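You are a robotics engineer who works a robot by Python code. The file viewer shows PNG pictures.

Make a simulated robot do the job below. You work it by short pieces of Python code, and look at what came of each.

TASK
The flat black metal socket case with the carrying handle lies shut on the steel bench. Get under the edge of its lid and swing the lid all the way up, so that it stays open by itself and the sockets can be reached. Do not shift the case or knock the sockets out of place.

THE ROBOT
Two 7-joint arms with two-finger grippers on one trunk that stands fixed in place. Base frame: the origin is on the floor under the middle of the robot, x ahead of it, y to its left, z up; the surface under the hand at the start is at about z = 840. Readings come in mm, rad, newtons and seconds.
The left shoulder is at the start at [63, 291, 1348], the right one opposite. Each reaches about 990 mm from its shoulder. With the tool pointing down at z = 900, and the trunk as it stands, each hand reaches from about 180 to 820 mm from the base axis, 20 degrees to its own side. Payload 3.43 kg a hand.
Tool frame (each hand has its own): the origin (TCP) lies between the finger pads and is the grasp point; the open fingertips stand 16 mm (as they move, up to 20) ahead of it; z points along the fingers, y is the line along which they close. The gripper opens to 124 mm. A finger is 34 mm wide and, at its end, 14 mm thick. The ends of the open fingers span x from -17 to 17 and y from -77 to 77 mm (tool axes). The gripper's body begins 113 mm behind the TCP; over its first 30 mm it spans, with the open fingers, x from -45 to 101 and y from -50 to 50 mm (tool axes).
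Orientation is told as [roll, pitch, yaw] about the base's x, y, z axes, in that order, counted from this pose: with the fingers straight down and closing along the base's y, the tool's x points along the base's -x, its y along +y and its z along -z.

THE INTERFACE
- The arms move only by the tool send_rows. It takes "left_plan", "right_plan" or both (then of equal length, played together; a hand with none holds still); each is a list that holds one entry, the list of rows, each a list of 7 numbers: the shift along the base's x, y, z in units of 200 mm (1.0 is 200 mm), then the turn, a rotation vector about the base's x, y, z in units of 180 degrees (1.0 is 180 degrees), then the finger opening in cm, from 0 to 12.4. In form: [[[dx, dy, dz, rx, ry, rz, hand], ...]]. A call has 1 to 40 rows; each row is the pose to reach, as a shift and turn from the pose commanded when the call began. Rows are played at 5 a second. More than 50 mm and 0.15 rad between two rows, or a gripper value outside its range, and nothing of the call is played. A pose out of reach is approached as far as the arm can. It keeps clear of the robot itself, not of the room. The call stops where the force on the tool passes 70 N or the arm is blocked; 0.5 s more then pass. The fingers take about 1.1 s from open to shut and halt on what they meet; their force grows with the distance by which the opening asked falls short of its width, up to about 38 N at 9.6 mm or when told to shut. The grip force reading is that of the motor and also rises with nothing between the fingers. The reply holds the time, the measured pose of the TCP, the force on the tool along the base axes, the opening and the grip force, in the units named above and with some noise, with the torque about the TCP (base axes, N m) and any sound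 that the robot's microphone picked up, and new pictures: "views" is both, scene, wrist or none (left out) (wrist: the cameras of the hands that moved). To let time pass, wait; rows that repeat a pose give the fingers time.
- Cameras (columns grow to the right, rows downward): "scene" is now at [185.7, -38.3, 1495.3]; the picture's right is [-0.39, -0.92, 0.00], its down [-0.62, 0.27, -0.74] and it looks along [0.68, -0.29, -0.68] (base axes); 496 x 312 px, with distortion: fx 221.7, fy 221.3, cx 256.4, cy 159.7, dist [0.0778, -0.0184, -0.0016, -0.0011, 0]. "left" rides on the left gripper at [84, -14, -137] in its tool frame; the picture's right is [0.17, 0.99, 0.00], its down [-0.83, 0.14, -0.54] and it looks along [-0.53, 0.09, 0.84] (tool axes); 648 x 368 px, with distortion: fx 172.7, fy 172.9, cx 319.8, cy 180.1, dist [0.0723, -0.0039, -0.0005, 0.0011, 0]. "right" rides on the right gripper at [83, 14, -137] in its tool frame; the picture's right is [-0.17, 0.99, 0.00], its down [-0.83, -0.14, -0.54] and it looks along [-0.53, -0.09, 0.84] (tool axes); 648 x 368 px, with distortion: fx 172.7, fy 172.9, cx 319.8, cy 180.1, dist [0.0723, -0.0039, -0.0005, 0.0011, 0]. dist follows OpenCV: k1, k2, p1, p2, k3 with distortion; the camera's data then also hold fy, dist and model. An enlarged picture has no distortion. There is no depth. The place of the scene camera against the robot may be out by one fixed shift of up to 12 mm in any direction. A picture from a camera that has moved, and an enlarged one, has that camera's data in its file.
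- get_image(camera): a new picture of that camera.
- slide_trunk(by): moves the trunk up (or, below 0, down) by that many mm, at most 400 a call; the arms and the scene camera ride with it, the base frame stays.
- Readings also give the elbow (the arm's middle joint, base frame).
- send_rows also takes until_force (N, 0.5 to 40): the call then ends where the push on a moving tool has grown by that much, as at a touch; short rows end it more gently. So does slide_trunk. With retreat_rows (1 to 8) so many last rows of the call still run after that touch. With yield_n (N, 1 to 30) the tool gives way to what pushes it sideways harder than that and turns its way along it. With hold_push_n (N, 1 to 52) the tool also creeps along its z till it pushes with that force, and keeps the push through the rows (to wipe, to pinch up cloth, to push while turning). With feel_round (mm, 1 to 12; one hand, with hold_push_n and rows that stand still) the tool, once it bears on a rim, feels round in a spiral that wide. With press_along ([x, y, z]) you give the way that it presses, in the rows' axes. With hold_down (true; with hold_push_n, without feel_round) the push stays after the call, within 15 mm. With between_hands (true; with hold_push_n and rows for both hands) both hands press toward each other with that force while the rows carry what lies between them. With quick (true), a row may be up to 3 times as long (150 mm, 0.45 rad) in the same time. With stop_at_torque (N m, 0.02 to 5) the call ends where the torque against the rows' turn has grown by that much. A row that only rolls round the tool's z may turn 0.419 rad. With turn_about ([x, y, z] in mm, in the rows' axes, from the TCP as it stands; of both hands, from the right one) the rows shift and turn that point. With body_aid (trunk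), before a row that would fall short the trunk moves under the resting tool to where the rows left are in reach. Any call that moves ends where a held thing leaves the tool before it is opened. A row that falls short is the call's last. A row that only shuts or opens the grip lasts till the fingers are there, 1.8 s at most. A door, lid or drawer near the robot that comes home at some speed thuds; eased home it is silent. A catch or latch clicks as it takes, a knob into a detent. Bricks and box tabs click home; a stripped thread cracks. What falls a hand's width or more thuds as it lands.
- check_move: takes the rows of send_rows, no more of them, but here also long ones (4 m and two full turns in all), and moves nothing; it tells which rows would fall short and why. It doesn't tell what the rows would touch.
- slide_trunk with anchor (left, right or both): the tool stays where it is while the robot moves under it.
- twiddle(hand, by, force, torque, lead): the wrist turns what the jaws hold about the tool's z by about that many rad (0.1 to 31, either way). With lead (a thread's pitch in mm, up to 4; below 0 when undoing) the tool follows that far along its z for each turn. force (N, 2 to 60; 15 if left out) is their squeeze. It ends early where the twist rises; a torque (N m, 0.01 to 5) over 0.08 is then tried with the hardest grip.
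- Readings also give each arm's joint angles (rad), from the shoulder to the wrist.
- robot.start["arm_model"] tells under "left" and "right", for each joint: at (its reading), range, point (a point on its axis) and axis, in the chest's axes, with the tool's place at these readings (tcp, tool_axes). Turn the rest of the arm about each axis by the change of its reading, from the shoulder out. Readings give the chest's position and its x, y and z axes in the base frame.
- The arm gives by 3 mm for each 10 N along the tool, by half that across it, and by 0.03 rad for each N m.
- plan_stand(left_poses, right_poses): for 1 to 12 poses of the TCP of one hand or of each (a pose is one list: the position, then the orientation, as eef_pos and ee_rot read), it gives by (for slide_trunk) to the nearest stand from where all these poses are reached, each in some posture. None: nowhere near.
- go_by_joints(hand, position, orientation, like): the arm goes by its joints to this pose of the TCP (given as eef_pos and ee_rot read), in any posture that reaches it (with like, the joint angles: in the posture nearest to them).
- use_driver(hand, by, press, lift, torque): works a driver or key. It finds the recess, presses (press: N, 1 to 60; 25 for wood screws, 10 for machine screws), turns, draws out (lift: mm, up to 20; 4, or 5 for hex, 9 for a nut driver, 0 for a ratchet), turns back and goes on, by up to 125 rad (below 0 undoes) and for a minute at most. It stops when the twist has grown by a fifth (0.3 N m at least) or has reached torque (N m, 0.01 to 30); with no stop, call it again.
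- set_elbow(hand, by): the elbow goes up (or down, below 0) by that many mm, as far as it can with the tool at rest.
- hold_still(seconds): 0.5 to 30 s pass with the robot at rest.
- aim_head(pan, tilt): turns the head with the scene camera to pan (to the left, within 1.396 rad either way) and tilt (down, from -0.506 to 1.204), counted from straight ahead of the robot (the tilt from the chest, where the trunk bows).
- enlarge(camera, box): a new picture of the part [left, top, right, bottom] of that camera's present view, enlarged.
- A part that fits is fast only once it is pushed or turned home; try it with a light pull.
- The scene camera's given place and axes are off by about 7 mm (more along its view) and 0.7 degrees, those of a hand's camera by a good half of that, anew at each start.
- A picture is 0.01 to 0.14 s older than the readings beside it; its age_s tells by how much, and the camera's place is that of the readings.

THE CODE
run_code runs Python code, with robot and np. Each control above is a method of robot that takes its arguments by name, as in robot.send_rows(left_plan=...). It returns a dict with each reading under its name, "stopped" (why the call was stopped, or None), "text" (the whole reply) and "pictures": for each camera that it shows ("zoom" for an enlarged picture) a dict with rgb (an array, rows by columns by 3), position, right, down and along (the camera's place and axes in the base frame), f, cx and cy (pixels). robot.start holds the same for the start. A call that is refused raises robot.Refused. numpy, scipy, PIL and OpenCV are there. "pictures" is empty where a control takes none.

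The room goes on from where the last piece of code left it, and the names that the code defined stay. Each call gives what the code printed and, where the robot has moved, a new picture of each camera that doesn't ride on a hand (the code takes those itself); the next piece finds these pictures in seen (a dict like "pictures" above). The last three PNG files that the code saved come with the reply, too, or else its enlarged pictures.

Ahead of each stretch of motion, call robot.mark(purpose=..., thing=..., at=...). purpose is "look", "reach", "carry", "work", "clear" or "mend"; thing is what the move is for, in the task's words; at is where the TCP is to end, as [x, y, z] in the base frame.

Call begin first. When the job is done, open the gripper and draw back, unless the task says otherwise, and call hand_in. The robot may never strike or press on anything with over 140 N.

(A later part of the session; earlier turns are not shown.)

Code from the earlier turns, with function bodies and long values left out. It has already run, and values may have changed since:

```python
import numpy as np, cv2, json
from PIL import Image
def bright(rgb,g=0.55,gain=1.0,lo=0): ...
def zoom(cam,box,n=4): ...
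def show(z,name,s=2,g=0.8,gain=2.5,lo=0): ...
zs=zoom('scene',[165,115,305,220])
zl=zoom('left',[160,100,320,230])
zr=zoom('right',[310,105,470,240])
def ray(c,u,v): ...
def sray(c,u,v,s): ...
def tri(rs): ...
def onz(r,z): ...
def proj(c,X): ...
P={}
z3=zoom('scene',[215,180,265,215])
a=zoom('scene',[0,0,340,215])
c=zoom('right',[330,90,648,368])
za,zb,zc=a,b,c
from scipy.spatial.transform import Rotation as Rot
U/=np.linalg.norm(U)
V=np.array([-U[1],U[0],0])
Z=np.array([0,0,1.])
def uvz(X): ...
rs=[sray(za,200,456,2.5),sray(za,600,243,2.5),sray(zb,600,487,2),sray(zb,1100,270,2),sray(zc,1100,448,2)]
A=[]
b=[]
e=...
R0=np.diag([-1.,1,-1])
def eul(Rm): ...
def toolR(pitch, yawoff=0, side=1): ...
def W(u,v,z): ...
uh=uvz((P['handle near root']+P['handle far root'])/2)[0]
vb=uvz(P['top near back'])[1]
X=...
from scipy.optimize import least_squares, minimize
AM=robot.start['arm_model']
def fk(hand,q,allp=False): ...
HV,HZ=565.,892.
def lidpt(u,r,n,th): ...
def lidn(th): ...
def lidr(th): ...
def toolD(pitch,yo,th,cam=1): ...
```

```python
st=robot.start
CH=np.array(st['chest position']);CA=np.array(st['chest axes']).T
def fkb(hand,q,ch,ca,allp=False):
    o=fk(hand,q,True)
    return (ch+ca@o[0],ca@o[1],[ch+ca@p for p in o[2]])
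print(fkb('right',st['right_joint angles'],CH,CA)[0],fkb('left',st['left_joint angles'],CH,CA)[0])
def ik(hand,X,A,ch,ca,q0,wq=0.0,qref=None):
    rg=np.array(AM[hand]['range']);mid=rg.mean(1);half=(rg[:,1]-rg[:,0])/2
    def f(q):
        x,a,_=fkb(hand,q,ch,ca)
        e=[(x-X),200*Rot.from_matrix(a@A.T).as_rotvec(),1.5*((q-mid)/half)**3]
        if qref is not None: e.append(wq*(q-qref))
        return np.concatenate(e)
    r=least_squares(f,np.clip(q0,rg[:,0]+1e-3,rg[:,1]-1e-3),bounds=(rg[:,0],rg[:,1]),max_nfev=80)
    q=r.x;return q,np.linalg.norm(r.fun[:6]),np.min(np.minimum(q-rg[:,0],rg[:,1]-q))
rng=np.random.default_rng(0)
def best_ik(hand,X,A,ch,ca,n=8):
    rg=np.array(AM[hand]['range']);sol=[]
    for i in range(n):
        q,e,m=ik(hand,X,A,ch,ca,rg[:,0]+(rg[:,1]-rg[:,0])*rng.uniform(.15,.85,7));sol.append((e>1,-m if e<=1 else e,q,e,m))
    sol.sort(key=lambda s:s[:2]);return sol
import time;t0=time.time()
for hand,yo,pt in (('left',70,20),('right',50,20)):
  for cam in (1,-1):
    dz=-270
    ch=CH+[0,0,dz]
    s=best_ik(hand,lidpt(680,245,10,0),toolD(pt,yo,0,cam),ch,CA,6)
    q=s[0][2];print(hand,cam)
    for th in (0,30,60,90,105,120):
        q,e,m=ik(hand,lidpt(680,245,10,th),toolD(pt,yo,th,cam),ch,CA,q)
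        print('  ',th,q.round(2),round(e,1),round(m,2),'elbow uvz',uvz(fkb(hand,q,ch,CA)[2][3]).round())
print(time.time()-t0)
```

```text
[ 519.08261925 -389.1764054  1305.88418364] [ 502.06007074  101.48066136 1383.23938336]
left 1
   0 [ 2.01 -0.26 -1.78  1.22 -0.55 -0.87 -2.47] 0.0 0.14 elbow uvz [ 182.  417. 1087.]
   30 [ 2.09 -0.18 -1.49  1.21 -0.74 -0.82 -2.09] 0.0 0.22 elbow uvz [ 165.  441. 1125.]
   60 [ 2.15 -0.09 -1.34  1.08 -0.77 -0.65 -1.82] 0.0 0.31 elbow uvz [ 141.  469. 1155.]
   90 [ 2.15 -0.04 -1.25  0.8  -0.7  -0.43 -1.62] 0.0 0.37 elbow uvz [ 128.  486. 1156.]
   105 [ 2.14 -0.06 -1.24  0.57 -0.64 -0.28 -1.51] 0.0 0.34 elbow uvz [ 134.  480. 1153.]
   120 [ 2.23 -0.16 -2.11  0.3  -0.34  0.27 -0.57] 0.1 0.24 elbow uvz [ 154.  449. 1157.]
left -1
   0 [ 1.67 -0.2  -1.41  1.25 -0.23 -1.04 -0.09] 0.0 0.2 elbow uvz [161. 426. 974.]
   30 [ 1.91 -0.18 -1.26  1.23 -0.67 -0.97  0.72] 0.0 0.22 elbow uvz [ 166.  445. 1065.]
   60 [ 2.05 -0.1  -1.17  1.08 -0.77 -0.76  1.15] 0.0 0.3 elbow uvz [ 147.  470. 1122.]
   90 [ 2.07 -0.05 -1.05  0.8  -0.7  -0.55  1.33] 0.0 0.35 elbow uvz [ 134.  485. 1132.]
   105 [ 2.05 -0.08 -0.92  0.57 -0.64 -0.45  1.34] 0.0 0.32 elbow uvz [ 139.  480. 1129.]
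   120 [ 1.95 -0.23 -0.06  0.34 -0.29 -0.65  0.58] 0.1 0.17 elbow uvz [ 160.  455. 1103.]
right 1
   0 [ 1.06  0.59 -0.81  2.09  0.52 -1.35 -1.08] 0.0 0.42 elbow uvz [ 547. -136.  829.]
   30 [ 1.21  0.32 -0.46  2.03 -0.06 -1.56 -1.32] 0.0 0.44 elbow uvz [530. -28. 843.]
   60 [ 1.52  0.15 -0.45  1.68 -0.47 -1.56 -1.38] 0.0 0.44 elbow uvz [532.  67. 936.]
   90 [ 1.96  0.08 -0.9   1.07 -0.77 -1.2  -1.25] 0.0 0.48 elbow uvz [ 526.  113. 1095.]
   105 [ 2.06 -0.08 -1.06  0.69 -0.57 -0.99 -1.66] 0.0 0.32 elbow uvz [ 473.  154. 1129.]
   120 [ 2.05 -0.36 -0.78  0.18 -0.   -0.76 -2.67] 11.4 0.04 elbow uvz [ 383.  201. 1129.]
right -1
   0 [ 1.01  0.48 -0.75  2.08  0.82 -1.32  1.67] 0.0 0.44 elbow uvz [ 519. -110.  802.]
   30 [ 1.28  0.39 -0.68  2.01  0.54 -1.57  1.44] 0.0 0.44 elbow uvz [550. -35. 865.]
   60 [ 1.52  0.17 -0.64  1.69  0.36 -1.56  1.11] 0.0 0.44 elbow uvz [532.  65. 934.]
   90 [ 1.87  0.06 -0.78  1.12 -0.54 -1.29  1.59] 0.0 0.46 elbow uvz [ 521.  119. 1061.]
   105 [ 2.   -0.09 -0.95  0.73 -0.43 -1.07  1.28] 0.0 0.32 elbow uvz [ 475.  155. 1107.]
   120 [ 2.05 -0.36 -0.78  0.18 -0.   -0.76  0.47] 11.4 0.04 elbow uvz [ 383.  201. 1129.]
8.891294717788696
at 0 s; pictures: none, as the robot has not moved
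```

```python
A=np.c_[[0,0,-1.],[0,1,0],[1,0,0]]
A=Rot.from_euler('y',-85,degrees=True).as_matrix()@R0
for zt in (1350,1250,1150,1050,950,850):
    out=[]
    for x in (940,970,1000,1020,1040,1060,1090,1120,1150):
        r=robot.plan_stand(left_poses=[[x,291,zt]+list(eul(A))]);out.append((x,r.get('by')))
    print(zt,out)
print(uvz(onz(sray(zb,900,370,2),1155)))
```

```text
1350 [(940, -100.0), (970, -100.0), (1000, -100.0), (1020, -100.0), (1040, None), (1060, None), (1090, None), (1120, None), (1150, None)]
1250 [(940, -100.0), (970, -100.0), (1000, -100.0), (1020, -100.0), (1040, -200.0), (1060, None), (1090, None), (1120, None), (1150, None)]
1150 [(940, -200.0), (970, -300.0), (1000, -300.0), (1020, -300.0), (1040, -300.0), (1060, -300.0), (1090, None), (1120, None), (1150, None)]
1050 [(940, -200.0), (970, -300.0), (1000, -400.0), (1020, -400.0), (1040, -400.0), (1060, -400.0), (1090, -400.0), (1120, None), (1150, None)]
950 [(940, -300.0), (970, -400.0), (1000, -400.0), (1020, -400.0), (1040, -400.0), (1060, -400.0), (1090, -400.0), (1120, None), (1150, None)]
850 [(940, -300.0), (970, -400.0), (1000, -400.0), (1020, -400.0), (1040, -400.0), (1060, -400.0), (1090, -400.0), (1120, None), (1150, None)]
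[ 156.09959707  800.36416609 1155.        ]
at 0 s; pictures: scene
```

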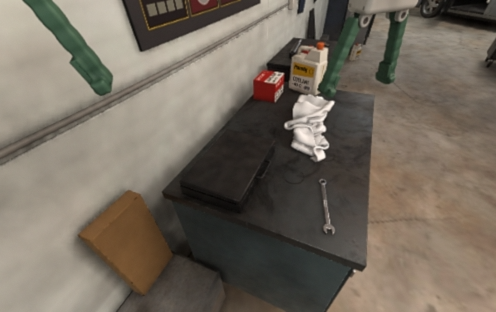

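```python
def toolframe(r,hand):
    return np.array(r[hand+'_eef_pos']),Rot.from_euler('xyz',r[hand+'_ee_rot']).as_matrix()@R0
def overlay(z,polys,name,s=2,g=0.8,gain=1.5):
    im=cv2.resize(bright(z['rgb'],g,gain),None,fx=s,fy=s,interpolation=cv2.INTER_CUBIC)
    for pl,col in polys:
        p=(proj(z,np.array(pl))+.5)*s-.5
        if len(p)==1: cv2.circle(im,tuple(int(round(x)) for x in p[0]),3,col,-1)
        else: cv2.polylines(im,[np.round(p*16).astype(np.int32)],False,col,1,cv2.LINE_AA,4)
    Image.fromarray(im).save(name)
def boxl(lo,hi,X,A):
    c=[[(lo,hi)[i][0],(lo,hi)[j][1],(lo,hi)[k][2]] for i,j,k in [(0,0,0),(1,0,0),(1,1,0),(0,1,0),(0,0,0),(0,0,1),(1,0,1),(1,0,0),(1,0,1),(1,1,1),(1,1,0),(1,1,1),(0,1,1),(0,1,0),(0,1,1),(0,0,1)]]
    return np.array(c,float)@A.T+X
X,A=toolframe(st,'right')
z=zoom('scene',[300,0,440,105])
overlay(z,[(boxl([-17,62,-20],[17,76,16],X,A),(255,0,0)),(boxl([-17,-76,-20],[17,-62,16],X,A),(255,0,0)),(boxl([-45,-50,-143],[101,50,-113],X,A),(255,255,0))],'a.png',2.5)
z=zoom('right',[150,110,540,368])
overlay(z,[(boxl([-17,62,-20],[17,76,16],X,A),(255,0,0)),(boxl([-17,-76,-20],[17,-62,16],X,A),(255,0,0))],'b.png',2)
```

```text
at 0 s; pictures: a.png, b.png
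```

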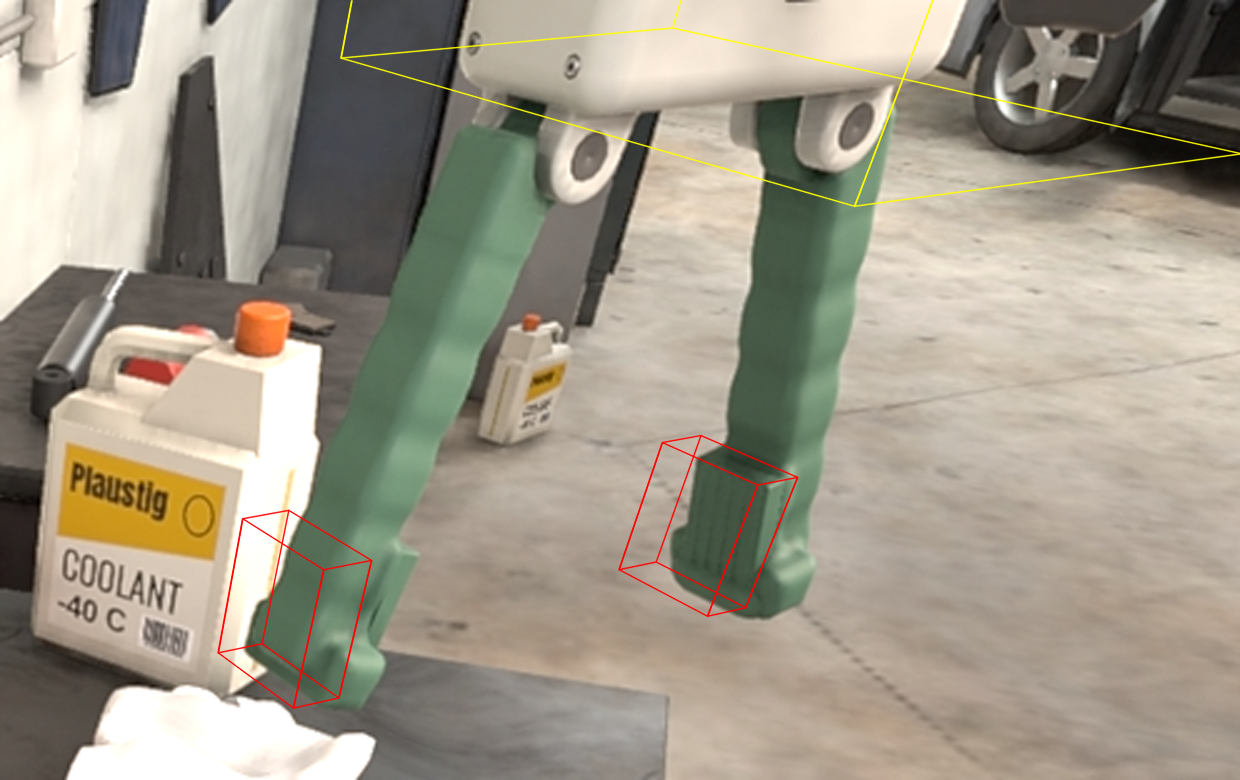

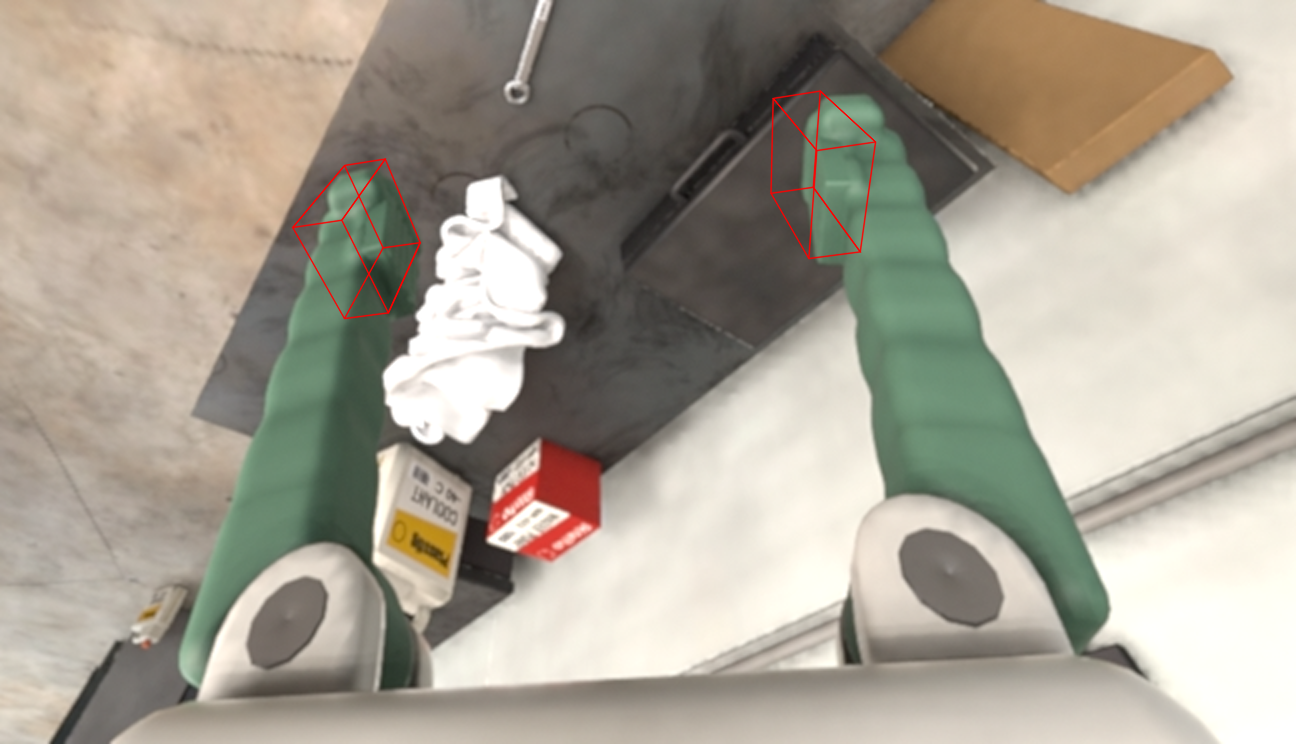

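```python
def boxpts(lo,hi,st=2.5):
    g=[np.linspace(l,h,max(2,int((h-l)/st)+1)) for l,h in zip(lo,hi)]
    G=np.stack(np.meshgrid(*g,indexing='ij'),-1)
    m=np.ones(G.shape[:3],bool);m[1:-1,1:-1,1:-1]=False
    return G[m]
def fingerpts(g,s):
    p=np.vstack([boxpts([-17,0,6],[17,14,19]),boxpts([-12,0,-20],[12,16,6]),boxpts([-13,5,-110],[13,24,-20],4)])
    p[:,1]=s*(p[:,1]+g/2);return p
BODY=np.vstack([boxpts([-45,-50,-190],[101,50,-113],8)])
LID=dict(u0=540.,u1=888.,R=228.,T=21.,hu0=670.,hu1=767.,hr=251.,hn=9.,rad=5.5)
def segd(p,a,b):
    a=np.array(a);b=np.array(b);t=np.clip((p-a)@(b-a)/((b-a)@(b-a)),0,1);return np.linalg.norm(p-a-t[:,None]*(b-a),axis=1)
def liddist(Pw,th,parts=False):
    L=LID;d=Pw-W(0,HV,HZ);p=np.c_[d@U,d@lidr(th),d@lidn(th)]
    lo=np.array([L['u0'],0,0]);hi=np.array([L['u1'],L['R'],L['T']])
    q=np.maximum(lo-p,p-hi);db=np.linalg.norm(np.maximum(q,0),axis=1)+np.minimum(q.max(1),0)
    k=[(L['hu0'],L['R'],L['hn']),(L['hu0'],L['hr']-6,L['hn']),(L['hu0']+6,L['hr'],L['hn']),(L['hu1']-6,L['hr'],L['hn']),(L['hu1'],L['hr']-6,L['hn']),(L['hu1'],L['R'],L['hn'])]
    dh=np.min([segd(p,k[i],k[i+1]) for i in range(5)],0)-L['rad']
    return (db.min(),dh.min()) if parts else min(db.min(),dh.min())
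def slack(X,A,g,th0):
    s=np.sign(A[:,1]@lidn(th0))
    lo=fingerpts(g,-s)@A.T+X;up=fingerpts(g,s)@A.T+X
    ths=np.arange(th0-12,th0+20,0.5)
    dl=np.array([liddist(lo,t) for t in ths]);du=np.array([liddist(up,t) for t in ths])
    a=ths[np.where((dl<0))[0].max()] if (dl<0).any() else None
    b=ths[np.where((du<0))[0].min()] if (du<0).any() else None
    return a,b,round(du.min(),1),round(liddist(BODY@A.T+X,th0))
def toolE(pitch,yo,th,roll=0,cam=-1):
    A=toolD(pitch,yo,th,cam);return Rot.from_rotvec(A[:,2]*np.radians(roll)).as_matrix()@A
for yo,pt in((50,20),(55,20),(45,25)):
  for roll in (0,25):
    for g in (50,):
      for u in (680,690):
        print(yo,pt,roll,g,u,[slack(lidpt(u,r,9,100),toolE(pt,yo,100,roll),g,100) for r in (240,246,252,258)])
```

```text
50 20 0 50 680 [(np.float64(100.5), np.float64(104.0), np.float64(-5.4), 27), (np.float64(100.5), np.float64(104.5), np.float64(-5.2), 27), (np.float64(100.5), np.float64(105.0), np.float64(-5.1), 27), (np.float64(99.5), np.float64(105.5), np.float64(-5.2), 27)]
50 20 0 50 690 [(np.float64(100.5), np.float64(102.0), np.float64(-5.4), 27), (np.float64(100.5), np.float64(102.5), np.float64(-5.3), 27), (np.float64(100.5), np.float64(103.0), np.float64(-5.1), 27), (np.float64(99.5), np.float64(104.0), np.float64(-5.2), 27)]
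50 20 25 50 680 [(np.float64(102.5), np.float64(104.5), np.float64(-5.3), 10), (np.float64(102.5), np.float64(105.5), np.float64(-5.0), 11), (np.float64(102.5), np.float64(107.0), np.float64(-2.6), 12), (np.float64(102.0), None, np.float64(2.5), 14)]
50 20 25 50 690 [(np.float64(102.5), np.float64(103.0), np.float64(-5.2), 3), (np.float64(102.5), np.float64(104.0), np.float64(-5.3), 4), (np.float64(102.5), np.float64(105.5), np.float64(-3.8), 6), (np.float64(102.0), None, np.float64(2.2), 6)]
55 20 0 50 680 [(np.float64(100.0), np.float64(103.5), np.float64(-5.4), 17), (np.float64(100.0), np.float64(104.5), np.float64(-5.5), 17), (np.float64(100.0), np.float64(104.5), np.float64(-5.3), 17), (np.float64(99.0), np.float64(105.0), np.float64(-4.9), 17)]
55 20 0 50 690 [(np.float64(100.0), np.float64(102.5), np.float64(-5.4), 17), (np.float64(100.0), np.float64(103.0), np.float64(-5.5), 17), (np.float64(100.0), np.float64(103.0), np.float64(-5.3), 17), (np.float64(99.0), np.float64(104.0), np.float64(-5.2), 17)]
55 20 25 50 680 [(np.float64(102.0), np.float64(104.0), np.float64(-5.1), 3), (np.float64(102.0), np.float64(105.5), np.float64(-5.2), 5), (np.float64(102.0), np.float64(106.5), np.float64(-4.6), 6), (np.float64(101.5), None, np.float64(1.3), 8)]
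55 20 25 50 690 [(np.float64(102.0), np.float64(103.0), np.float64(-5.3), -2), (np.float64(102.0), np.float64(104.0), np.float64(-5.3), 0), (np.float64(102.0), np.float64(105.5), np.float64(-4.6), 1), (np.float64(101.5), None, np.float64(1.3), 1)]
45 25 0 50 680 [(np.float64(101.0), np.float64(104.5), np.float64(-5.2), 35), (np.float64(101.0), np.float64(105.0), np.float64(-5.3), 35), (np.float64(101.0), np.float64(105.5), np.float64(-4.8), 35), (np.float64(100.0), np.float64(106.0), np.float64(-2.8), 35)]
45 25 0 50 690 [(np.float64(101.0), np.float64(102.0), np.float64(-5.5), 35), (np.float64(101.0), np.float64(102.5), np.float64(-5.4), 35), (np.float64(101.0), np.float64(103.5), np.float64(-5.3), 35), (np.float64(100.0), np.float64(104.0), np.float64(-5.1), 35)]
45 25 25 50 680 [(np.float64(103.0), np.float64(104.5), np.float64(-5.3), 21), (np.float64(103.0), np.float64(106.0), np.float64(-3.9), 23), (np.float64(102.5), None, np.float64(0.5), 25), (np.float64(102.5), None, np.float64(5.1), 28)]
45 25 25 50 690 [(np.float64(103.0), np.float64(103.0), np.float64(-5.3), 15), (np.float64(103.0), np.float64(104.5), np.float64(-5.1), 18), (np.float64(102.5), np.float64(106.0), np.float64(-1.9), 22), (np.float64(102.5), None, np.float64(3.9), 25)]
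at 0 s; pictures: none, as the robot has not moved
```

```python
for yo,pe in((45,25),(45,20),(45,15),(50,20),(40,20)):
  for end in (105,112,120):
    poses=[list(lidpt(684,r,9,th))+list(eul(toolE(25+(pe-25)*th/100 if th<100 else pe,yo,th))) for th,r in ((0,256),(30,240),(60,240),(90,242),(end,242))]
    print(yo,pe,end,robot.plan_stand(right_poses=poses).get('by'))
for yo,pt in((45,25),(45,20),(50,20)):
    for g in (48,54):
      for u in (676,684):
        print(yo,pt,g,u,[tuple(None if x is None else float(x) for x in slack(lidpt(u,r,9,100),toolE(pt,yo,100),g,100)[:2]) for r in (226,232,238,244,250)])
```

```text
45 25 105 -200.0
45 25 112 -200.0
45 25 120 None
45 20 105 -200.0
45 20 112 -200.0
45 20 120 -200.0
45 15 105 -200.0
45 15 112 -200.0
45 15 120 -200.0
50 20 105 -200.0
50 20 112 -200.0
50 20 120 None
40 20 105 -200.0
40 20 112 -200.0
40 20 120 -200.0
45 25 48 676 [(101.5, 98.0), (101.5, 102.5), (101.0, 104.0), (101.0, 105.0), (101.0, 106.0)]
45 25 48 684 [(101.5, 98.0), (101.5, 102.0), (101.0, 103.0), (101.0, 103.5), (101.0, 104.0)]
45 25 54 676 [(100.5, 99.5), (100.5, 103.0), (100.5, 105.5), (100.5, 106.0), (100.5, 107.0)]
45 25 54 684 [(100.5, 99.5), (100.5, 103.0), (100.5, 104.0), (100.5, 104.5), (100.5, 105.0)]
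45 20 48 676 [(101.5, 96.0), (101.5, 99.5), (101.5, 102.5), (101.5, 105.0), (101.0, 105.5)]
45 20 48 684 [(101.5, 96.0), (101.5, 99.5), (101.5, 102.5), (101.5, 103.5), (101.0, 104.0)]
45 20 54 676 [(101.0, 97.0), (101.0, 101.5), (100.5, 103.5), (100.5, 106.0), (100.5, 106.5)]
45 20 54 684 [(101.0, 97.0), (101.0, 101.5), (100.5, 103.5), (100.5, 104.5), (100.5, 105.0)]
50 20 48 676 [(100.5, 96.0), (100.5, 100.0), (100.5, 103.0), (100.5, 105.0), (100.5, 105.5)]
50 20 48 684 [(100.5, 96.0), (100.5, 100.0), (100.5, 103.0), (100.5, 103.5), (100.5, 103.5)]
50 20 54 676 [(100.0, 97.5), (100.0, 101.5), (100.0, 103.5), (100.0, 106.0), (100.0, 106.0)]
50 20 54 684 [(100.0, 97.5), (100.0, 101.5), (100.0, 103.5), (100.0, 104.0), (100.0, 104.5)]
at 0 s; pictures: scene
```

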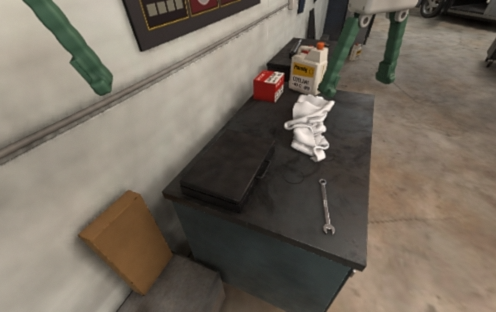

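```python
robot.mark(purpose='reach',thing="edge of the socket case's lid",at=[520,-389,1077])
r=robot.slide_trunk(by=-230);print(r['text'])
cur=r
zr1=zoom('right',[330,100,560,290]);show(zr1,'b.png',2)
zl1=zoom('left',[90,110,330,300]);show(zl1,'c.png',2)
```

```text
time: 3.3
left_eef_pos: [542.9, 101.3, 1048.4]
left_ee_rot: [-0.002, 0.242, 0.001]
left_wrist_force: [-0.4, -1.1, 0.6]
left_ft_torque: [0.02, -0.01, 0.0]
left_finger_gap: 124.1
left_finger_force: 0.1
left_joint angles: [2.957, 0.113, -2.033, 1.443, -1.463, 1.0, 2.716]
left_elbow: [404.5, 305.8, 1369.8]
right_eef_pos: [518.9, -389.0, 1077.7]
right_ee_rot: [-0.001, 0.0, 0.0]
right_wrist_force: [0.0, -0.3, -0.2]
right_ft_torque: [-0.02, 0.0, -0.03]
right_finger_gap: 124.1
right_finger_force: 0.1
right_joint angles: [0.283, 2.499, 0.607, 1.871, -1.286, 0.808, 2.456]
right_elbow: [246.9, -506.6, 1408.8]
trunk travel left (down, up): [-269.0, 322.0]
chest position: [91.5, -0.0, 1132.7]
chest axes: [[0.7983, 0.0, -0.6023], [0.0, 1.0, 0.0], [0.6023, 0.0, 0.7983]]
head pan, tilt: [-0.401, 0.745]
the left hand was carried 40.0 mm aside
at 3 s; pictures: scene, b.png, c.png
```

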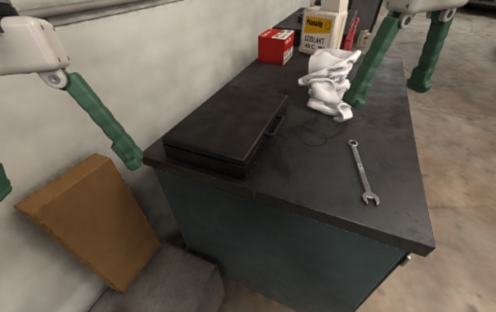

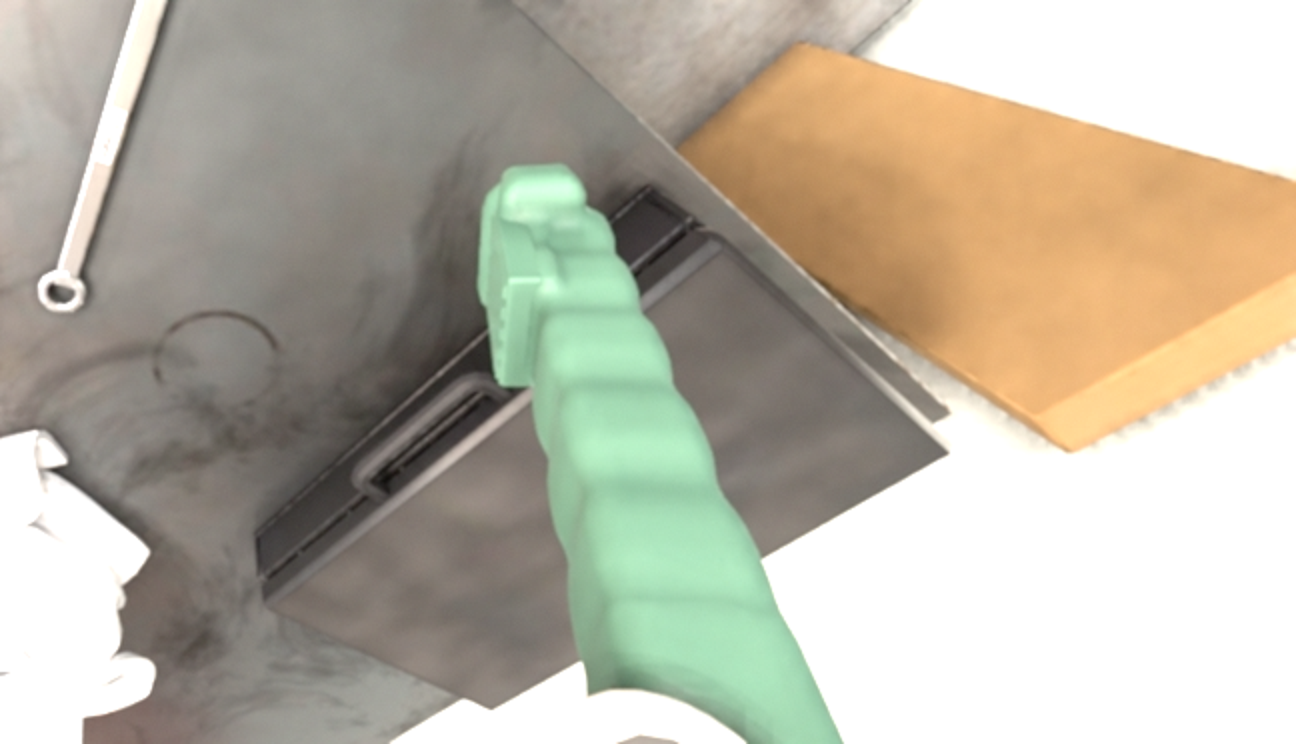

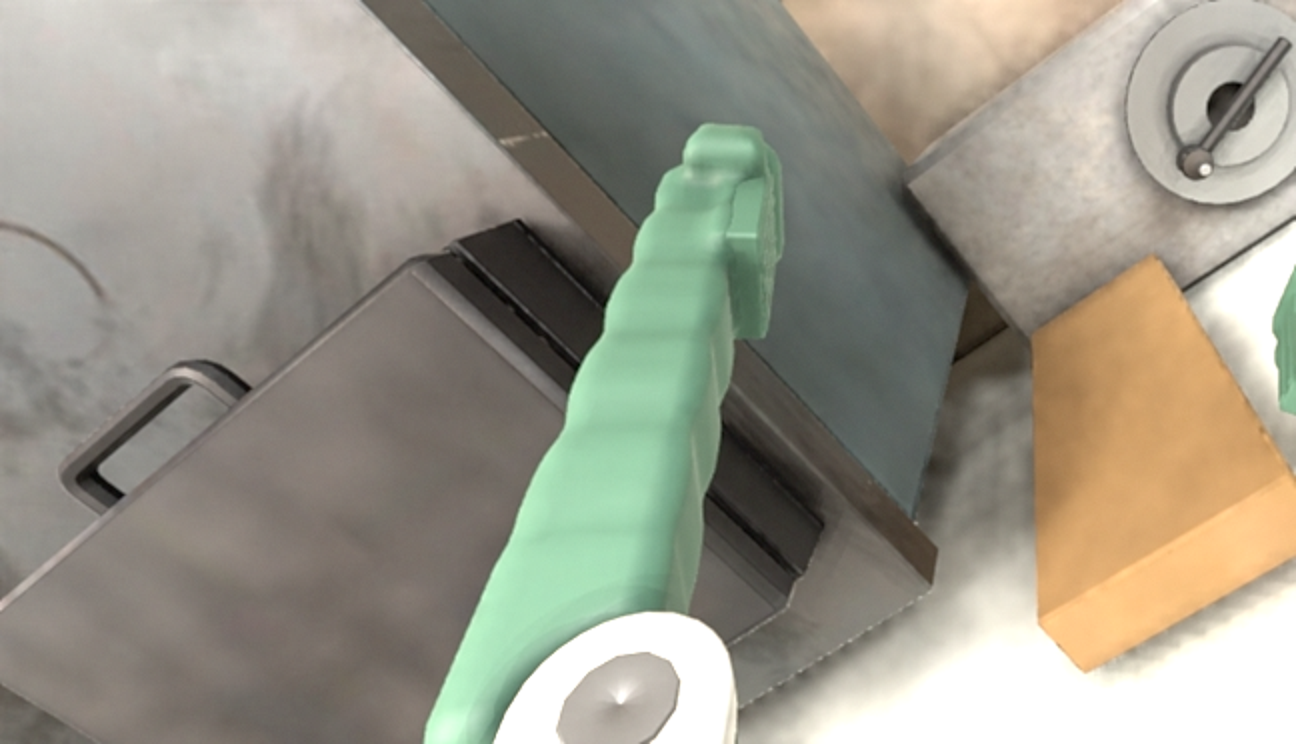

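```python
zs1=zoom('scene',[150,60,310,190]);show(zs1,'a.png',2.5)
# bundle adjustment with mount errors
views={'s0':('scene',zs,2.5),'l0':('left',zl,2),'r0':('right',zr,2),'s1':('scene',zs1,2.5),'l1':('left',zl1,2),'r1':('right',zr1,2)}
zA=zoom('right',[425,135,490,175]);show(zA,'b.png',2,gain=3)
zB=zoom('left',[195,225,275,285]);show(zB,'c.png',2,gain=3)
```

```text
at 3 s; pictures: a.png, b.png, c.png
```

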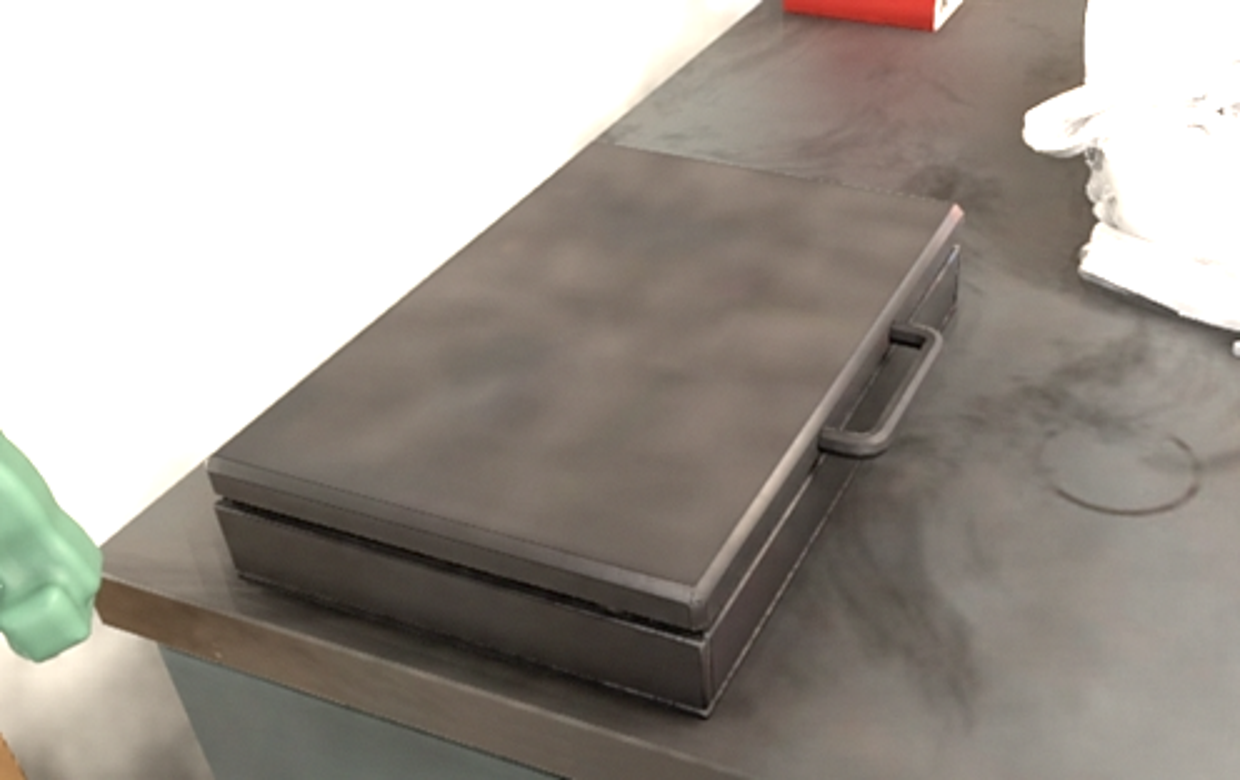

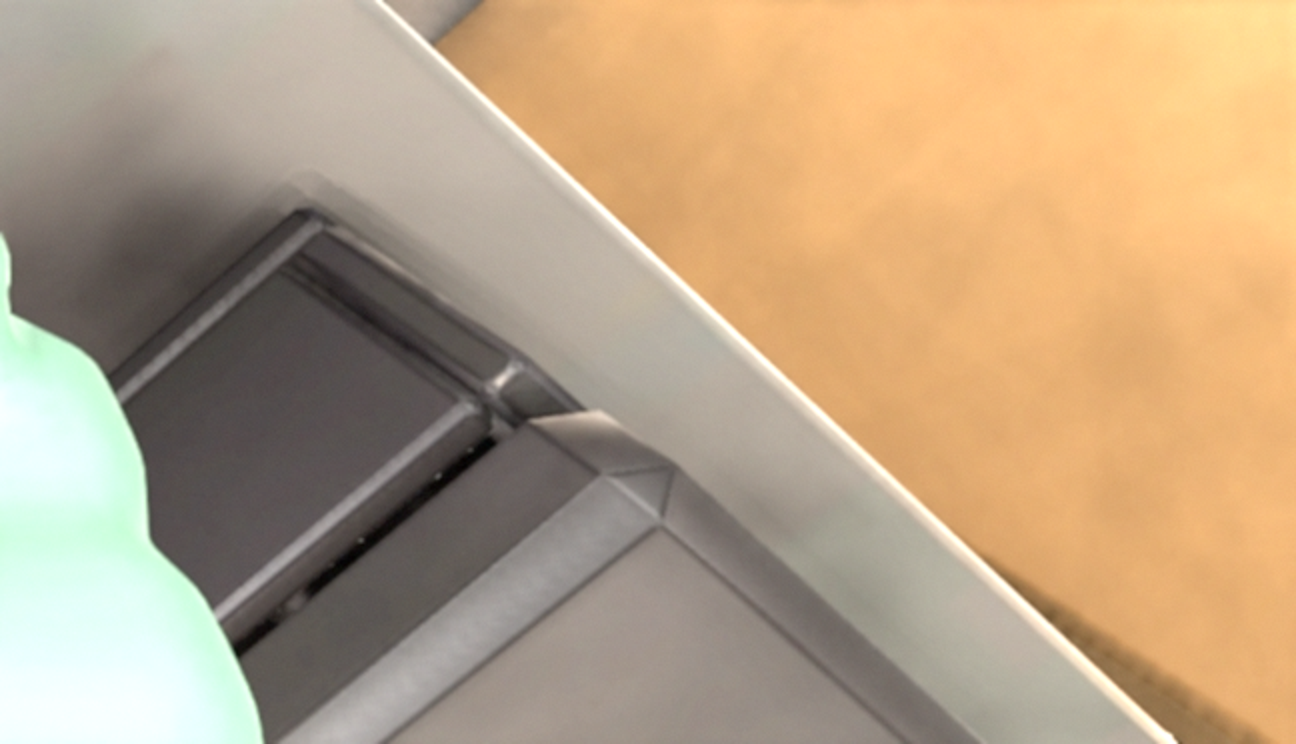

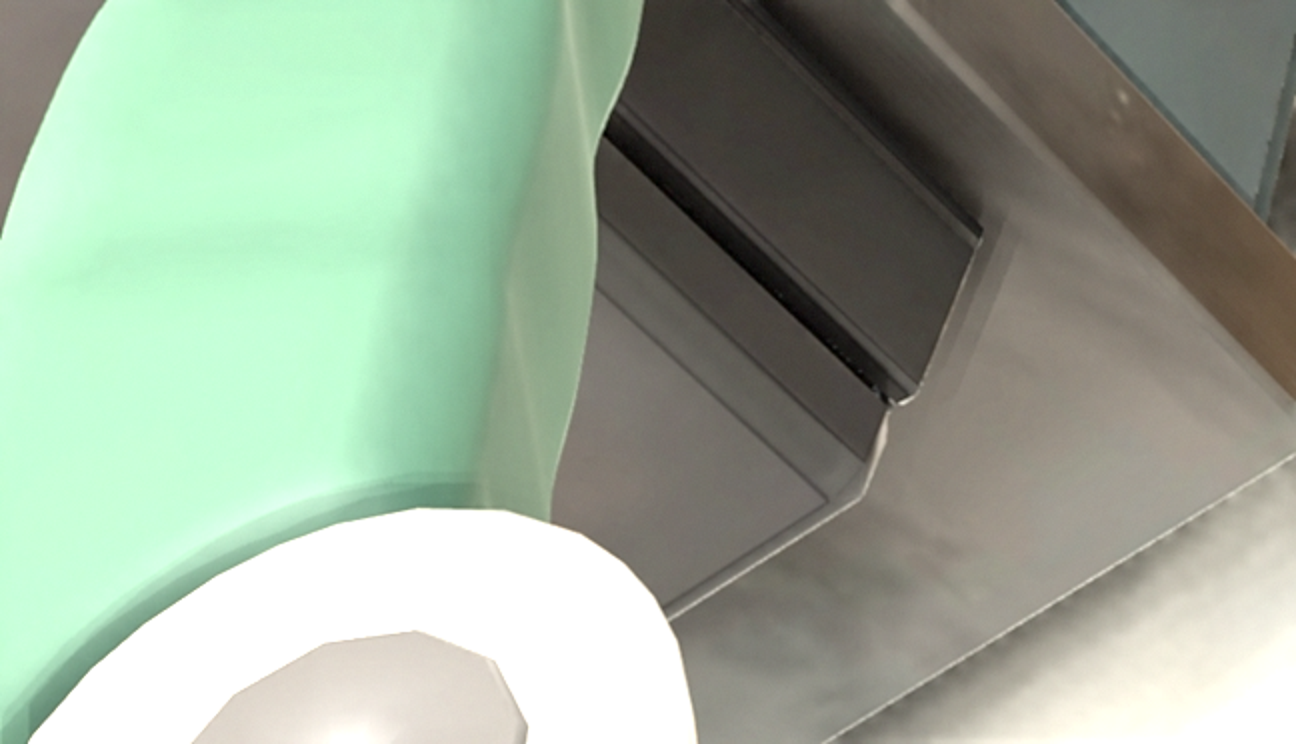

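```python
views.update({'z3':('scene',z3,2.5),'zA':('right',zA,2),'zB':('left',zB,2)})
obs={
'BNF':dict(s0=(660,727),l0=(677,109),r0=(700,89),s1=(706,716),l1=(520,220),r1=(650,185),zA=(305,208),z3=(633,746)),
'TNFi':dict(z3=(596,442),s1=(693,586),l1=(413,272),zA=(661,522),l0=(640,142)),
'BNB':dict(s0=(229,577),s1=(238,576),l0=(911,372),l1=(823,524),zB=(982,236)),
'bench':dict(s0=(82,569),l0=(996,428),r0=(1027,333),l1=(932,587),r1=(949,412)),
'ring':dict(l0=(124,28),r0=(150,196),r1=(62,291)),
'TFF':dict(s0=(905,186),s1=(957,207),l0=(306,424),r0=(351,530),r1=(270,607)),
'TFB':dict(s0=(555,103),s1=(599,142),r0=(581,664),r1=(492,708)),
'TNB':dict(s0=(210,488),s1=(208,461),l0=(893,411),l1=(788,608),r0=(991,339),r1=(947,452)),
'BFF':dict(s0=(908,272),s1=(957,303),r0=(340,478),r1=(257,536)),
'seamNB':dict(s0=(216,524),s1=(219,499),l1=(801,575),zB=(893,402)),
'hnr':dict(s0=(768,463),s1=(822,439),l0=(507,242),r0=(566,285),r1=(507,396),l1=(243,397)),
'hfr':dict(s0=(838,335),s1=(892,333),l0=(413,322),r0=(460,397),r1=(380,495),l1=(115,505)),
'hnc':dict(s0=(812,470),s1=(872,445),l0=(474,219),l1=(190,371),r0=(538,269),r1=(478,381)),
'hfc':dict(s0=(875,345),s1=(934,338),l0=(387,297),l1=(72,474),r0=(438,382),r1=(362,480)),
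}
CAMS=['scene','left','right']
def corr(c,p6):
    B=np.c_[c['right'],c['down'],c['along']];B2=B@Rot.from_rotvec(p6[3:]).as_matrix()
    c=dict(c);c['position']=c['position']+B@p6[:3];c['right'],c['down'],c['along']=B2.T;return c
def bundle(obs,extra=None):
    names=list(obs)
    X0=[tri([sray(views[k][1],*p,views[k][2]) for k,p in obs[n].items()])[0] for n in names]
    def f(x):
        cp=x[:18].reshape(3,6);X=x[18:].reshape(-1,3);e=[]
        cc={k:corr(v[1],cp[CAMS.index(v[0])]) for k,v in views.items()}
        for n,Xi in zip(names,X):
            for k,p in obs[n].items():
                s=views[k][2];q=(proj(cc[k],Xi)[0]+.5)*s-.5
                mmpp=((Xi-cc[k]['position'])@cc[k]['along'])/cc[k]['f']/s
                e+=list((q-p)*mmpp/(2.0 if n[0]=='h' or n in('TFF','TFB','TNB') else 1.2))
        e+=list(cp[0,:3]/8)+list(cp[0,3:]/0.010)+list((cp[1:,:3]/3).ravel())+list((cp[1:,3:]/0.006).ravel())
        if extra: e+=extra(cp,dict(zip(names,X)))
        return np.array(e)
    r=least_squares(f,np.r_[np.zeros(18),np.ravel(X0)],loss='soft_l1',x_scale='jac')
    return r.x[:18].reshape(3,6),dict(zip(names,r.x[18:].reshape(-1,3))),np.sqrt(np.mean(r.fun**2))
cp,Q,rms=bundle(obs);print(cp.round(3),rms)
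for k,X in Q.items(): print(k,uvz(X).round(1))
```

```text
[[-6.572e+00 -2.516e+00  5.096e+00  1.100e-02 -3.000e-03  2.000e-03]
 [ 2.230e+00  4.420e-01 -7.210e-01  1.000e-03 -4.000e-03 -7.000e-03]
 [-2.900e+00  1.320e-01  1.305e+00  2.000e-03 -9.000e-03  0.000e+00]] 0.5580161714097932
BNF [546.5 339.3 845.5]
TNFi [550.5 343.7 912.3]
BNB [542.5 574.9 848.6]
bench [523.8 654.9 840.3]
ring [799.4 107.9 845.8]
TFF [898.3 346.1 911.5]
TFB [896.5 574.1 911.7]
TNB [546.9 574.3 909.1]
BFF [900.1 341.3 850.1]
seamNB [543.7 572.6 891.3]
hnr [674.5 338.3 901.6]
hfr [774.9 339.3 901.1]
hnc [677.2 316.1 903.6]
hfc [772.2 318.2 903.4]
at 3 s; pictures: none, as the robot has not moved
```

```python
HV,HZ=576.,893.
LID.update(u0=545.,u1=900.,R=237.,T=19.,hu0=675.,hu1=773.,hr=261.,hn=8.5,rad=5.5)
from scipy.spatial.transform import Slerp
CMD={'right':(np.array([519.5,-389.2,1076.7]),R0.copy())}
CMD['right']=toolframe(cur,'right')
def mkrows(poses,base):
    X0,A0=base
    return [[*((X-X0)/200),*(Rot.from_matrix(A@A0.T).as_rotvec()/np.pi),g/10] for X,A,g in poses]
def chk(rows):
    a=np.vstack([np.zeros(7),rows])
    d=np.linalg.norm(np.diff(a[:,:3],axis=0),axis=1)*200
    R=Rot.from_rotvec(a[:,3:6]*np.pi);w=(R[1:]*R[:-1].inv()).magnitude()
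    return len(rows),d.max().round(1),w.max().round(3)
def ease(n,a=0.25):
    t=(np.arange(n)+.5)/n;v=np.minimum(1,np.minimum(t/a,(1-t)/a));return np.cumsum(v)/v.sum()
Ains=toolE(25,45,0)
Xins=W(690,317,906)
Xpre=Xins+np.array([-55,0,10])
X0,A0=CMD['right']
sl=Slerp([0,1],Rot.from_matrix([A0,Ains]))
c1=X0+np.array([10,25,-30]);c2=Xpre+np.array([-60,-15,35])
poses=[]
for s in ease(19):
    X=(1-s)**3*X0+3*(1-s)**2*s*c1+3*(1-s)*s*s*c2+s**3*Xpre
    poses.append((X,sl(s).as_matrix(),124+(58-124)*min(1,s*1.2)))
rows=mkrows(poses,CMD['right']);print(chk(rows))
for X,A,g in poses[::2]:
    pts_=np.vstack([fingerpts(g,1),fingerpts(g,-1),BODY])@A.T+X
    print(X.round(),'minz',pts_[:,2].min().round(),'lid',round(liddist(pts_,0)),'wrist',(X-245*A[:,2]).round())
print(robot.check_move(right_plan=[rows])['text'])
print(Ains.round(2),eul(Ains))
```

```text
(19, np.float64(20.1), np.float64(0.131))
[ 519. -388. 1077.] minz 1057.0 lid 226 wrist [ 518. -390. 1322.]
[ 522. -383. 1071.] minz 1047.0 lid 218 wrist [ 507. -397. 1315.]
[ 530. -371. 1055.] minz 1022.0 lid 200 wrist [ 485. -404. 1294.]
[ 544. -352. 1032.] minz 990.0 lid 175 wrist [ 462. -402. 1257.]
[ 562. -332. 1006.] minz 958.0 lid 146 wrist [ 443. -389. 1212.]
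[ 584. -313.  978.] minz 928.0 lid 116 wrist [ 429. -366. 1161.]
[ 608. -295.  953.] minz 903.0 lid 83 wrist [ 422. -336. 1108.]
[ 632. -281.  931.] minz 883.0 lid 53 wrist [ 424. -302. 1058.]
[ 648. -275.  919.] minz 872.0 lid 36 wrist [ 429. -278. 1029.]
[ 653. -273.  916.] minz 869.0 lid 32 wrist [ 431. -270. 1020.]
right hand would fall short: row 7, 8, 9, 10, 11, 12, 13, 14, 15, 16, 17, 18, 19 (row 7: joint 7 at its end (1 is at the shoulder); short by 15.0 mm and 0.122 rad; another posture of the arm reaches the last pose; with body_aid the robot looks for a place from which the rows are in reach)
[[ 0.01  0.42  0.91]
 [ 1.   -0.01 -0.01]
 [ 0.    0.91 -0.42]] [ 1.13446401e+00  2.22044605e-16 -1.58425586e+00]
at 3 s; pictures: scene
```

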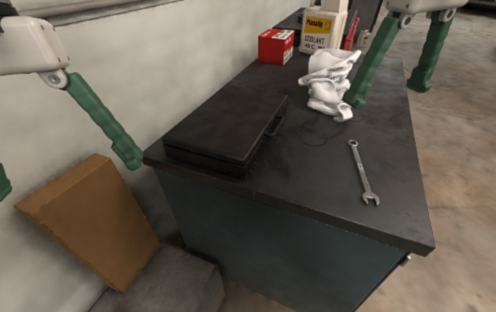

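```python
CH=np.array(cur['chest position']);CA=np.array(cur['chest axes']).T
def approach(Ains,Xpre,n=19):
    X0,A0=CMD['right']
    sl=Slerp([0,1],Rot.from_matrix([A0,Ains]))
    c1=X0+np.array([10,25,-30]);c2=Xpre+np.array([-60,-15,35])
    return [((1-s)**3*X0+3*(1-s)**2*s*c1+3*(1-s)*s*s*c2+s**3*Xpre,sl(s).as_matrix(),124+(58-124)*min(1,s*1.2)) for s in ease(n)]
for yo,pe in((45,20),(50,20),(55,20),(45,25)):
    Ains=toolE(25,45,0,cam=1)
    ap=approach(Ains,Xpre)
    sw=[(Xins,Ains,58)]+[(lidpt(690,252,9,th),toolE(25+(pe-25)*min(1,th/100),45+(yo-45)*min(1,th/100),th,cam=1),55) for th in (8,16,24,32,40,48,56,64,72,80,88,95,100,105,110,115,120,125)]
    rows=mkrows(ap+sw,CMD['right'])
    print(yo,pe,len(rows),robot.check_move(right_plan=[rows])['text'])
q=np.array(cur['right_joint angles'])
Ains=toolE(25,45,0,cam=1);ap=approach(Ains,Xpre)
sw=[(Xins,Ains,58)]+[(lidpt(690,252,9,th),toolE(25-5*min(1,th/100),45,th,cam=1),55) for th in (8,16,24,32,40,48,56,64,72,80,88,95,100,105,110,115,120,125)]
for i,(X,A,g) in enumerate(ap+sw):
    q,e,m=ik('right',X,A,CH,CA,q,3.0,q)
    if i%3==0 or i>33:
        pts_=np.vstack([fingerpts(g,1),fingerpts(g,-1),BODY])@A.T+X
        print(i+1,q.round(2),round(e,1),'elbow',fkb('right',q,CH,CA)[2][3].round(),'minz',pts_[:,2].min().round())
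```

```text
45 20 38 right hand would fall short: row 13, 14, 15, 27, 28, 29, 30, 31, 32, 33, 34, 35, 36, 37, 38 (row 13: joint 2, 5 at its end (1 is at the shoulder); short by 11.0 mm and 0.07 rad; no clear posture reaches the last pose from here; with body_aid the robot looks for a place from which the rows are in reach)
50 20 38 right hand would fall short: row 13, 14, 15, 26, 27, 28, 29, 30, 31, 32, 33, 34, 35, 36, 37, 38 (row 13: joint 2, 5 at its end (1 is at the shoulder); short by 11.0 mm and 0.07 rad; no clear posture reaches the last pose from here; with body_aid the robot looks for a place from which the rows are in reach)
55 20 38 right hand would fall short: row 13, 14, 15, 26, 27, 28, 29, 30, 31, 32, 33, 34, 35, 36, 37, 38 (row 13: joint 2, 5 at its end (1 is at the shoulder); short by 11.0 mm and 0.07 rad; no clear posture reaches the last pose from here; with body_aid the robot looks for a place from which the rows are in reach)
45 25 38 right hand would fall short: row 13, 14, 15, 27, 28, 29, 30, 31, 32, 33, 34, 35, 36, 37, 38 (row 13: joint 2, 5 at its end (1 is at the shoulder); short by 11.0 mm and 0.07 rad; no clear posture reaches the last pose from here; with body_aid the robot looks for a place from which the rows are in reach)
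1 [ 0.29  2.51  0.6   1.88 -1.27  0.8   2.46] 0.0 elbow [ 245. -505. 1411.] minz 1057.0
4 [ 0.29  2.51  0.64  2.   -1.22  0.65  2.46] 0.0 elbow [ 243. -503. 1414.] minz 1036.0
7 [ 0.22  2.53  0.75  2.21 -1.19  0.31  2.45] 0.0 elbow [ 265. -494. 1409.] minz 990.0
10 [ 0.    2.57  0.9   2.36 -1.28 -0.11  2.42] 0.1 elbow [ 325. -479. 1378.] minz 942.0
13 [-0.31  2.57  1.04  2.42 -1.47 -0.59  2.31] 3.7 elbow [ 393. -477. 1302.] minz 903.0
16 [-0.5   2.57  0.99  2.38 -1.44 -1.02  2.05] 0.2 elbow [ 422. -478. 1244.] minz 876.0
19 [-0.54  2.46  0.96  2.36 -1.15 -1.16  1.61] 0.1 elbow [ 406. -514. 1222.] minz 869.0
22 [-0.45  2.45  1.02  2.17 -0.94 -0.97  1.11] 0.1 elbow [ 394. -517. 1247.] minz 923.0
25 [-0.36  2.55  1.15  2.03 -1.07 -0.77  0.88] 0.0 elbow [ 398. -481. 1290.] minz 1013.0
28 [-0.66  2.57  1.65  1.77 -1.09 -0.81  0.14] 20.5 elbow [ 435. -474. 1211.] minz 1078.0
31 [-0.77  2.57  1.65  1.64 -0.59 -0.74 -0.71] 73.0 elbow [ 443. -474. 1177.] minz 1109.0
34 [-0.83  2.57  1.61  1.57 -0.35 -0.63 -1.28] 121.6 elbow [ 446. -474. 1154.] minz 1111.0
35 [-0.85  2.57  1.61  1.56 -0.3  -0.6  -1.44] 136.9 elbow [ 447. -474. 1148.] minz 1099.0
36 [-0.87  2.57  1.6   1.55 -0.26 -0.57 -1.59] 152.3 elbow [ 447. -474. 1142.] minz 1085.0
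37 [-0.88  2.57  1.6   1.53 -0.23 -0.54 -1.75] 167.5 elbow [ 447. -474. 1135.] minz 1070.0
38 [-0.9   2.57  1.59  1.52 -0.21 -0.52 -1.9 ] 182.4 elbow [ 448. -474. 1128.] minz 1054.0
at 3 s; pictures: scene
```

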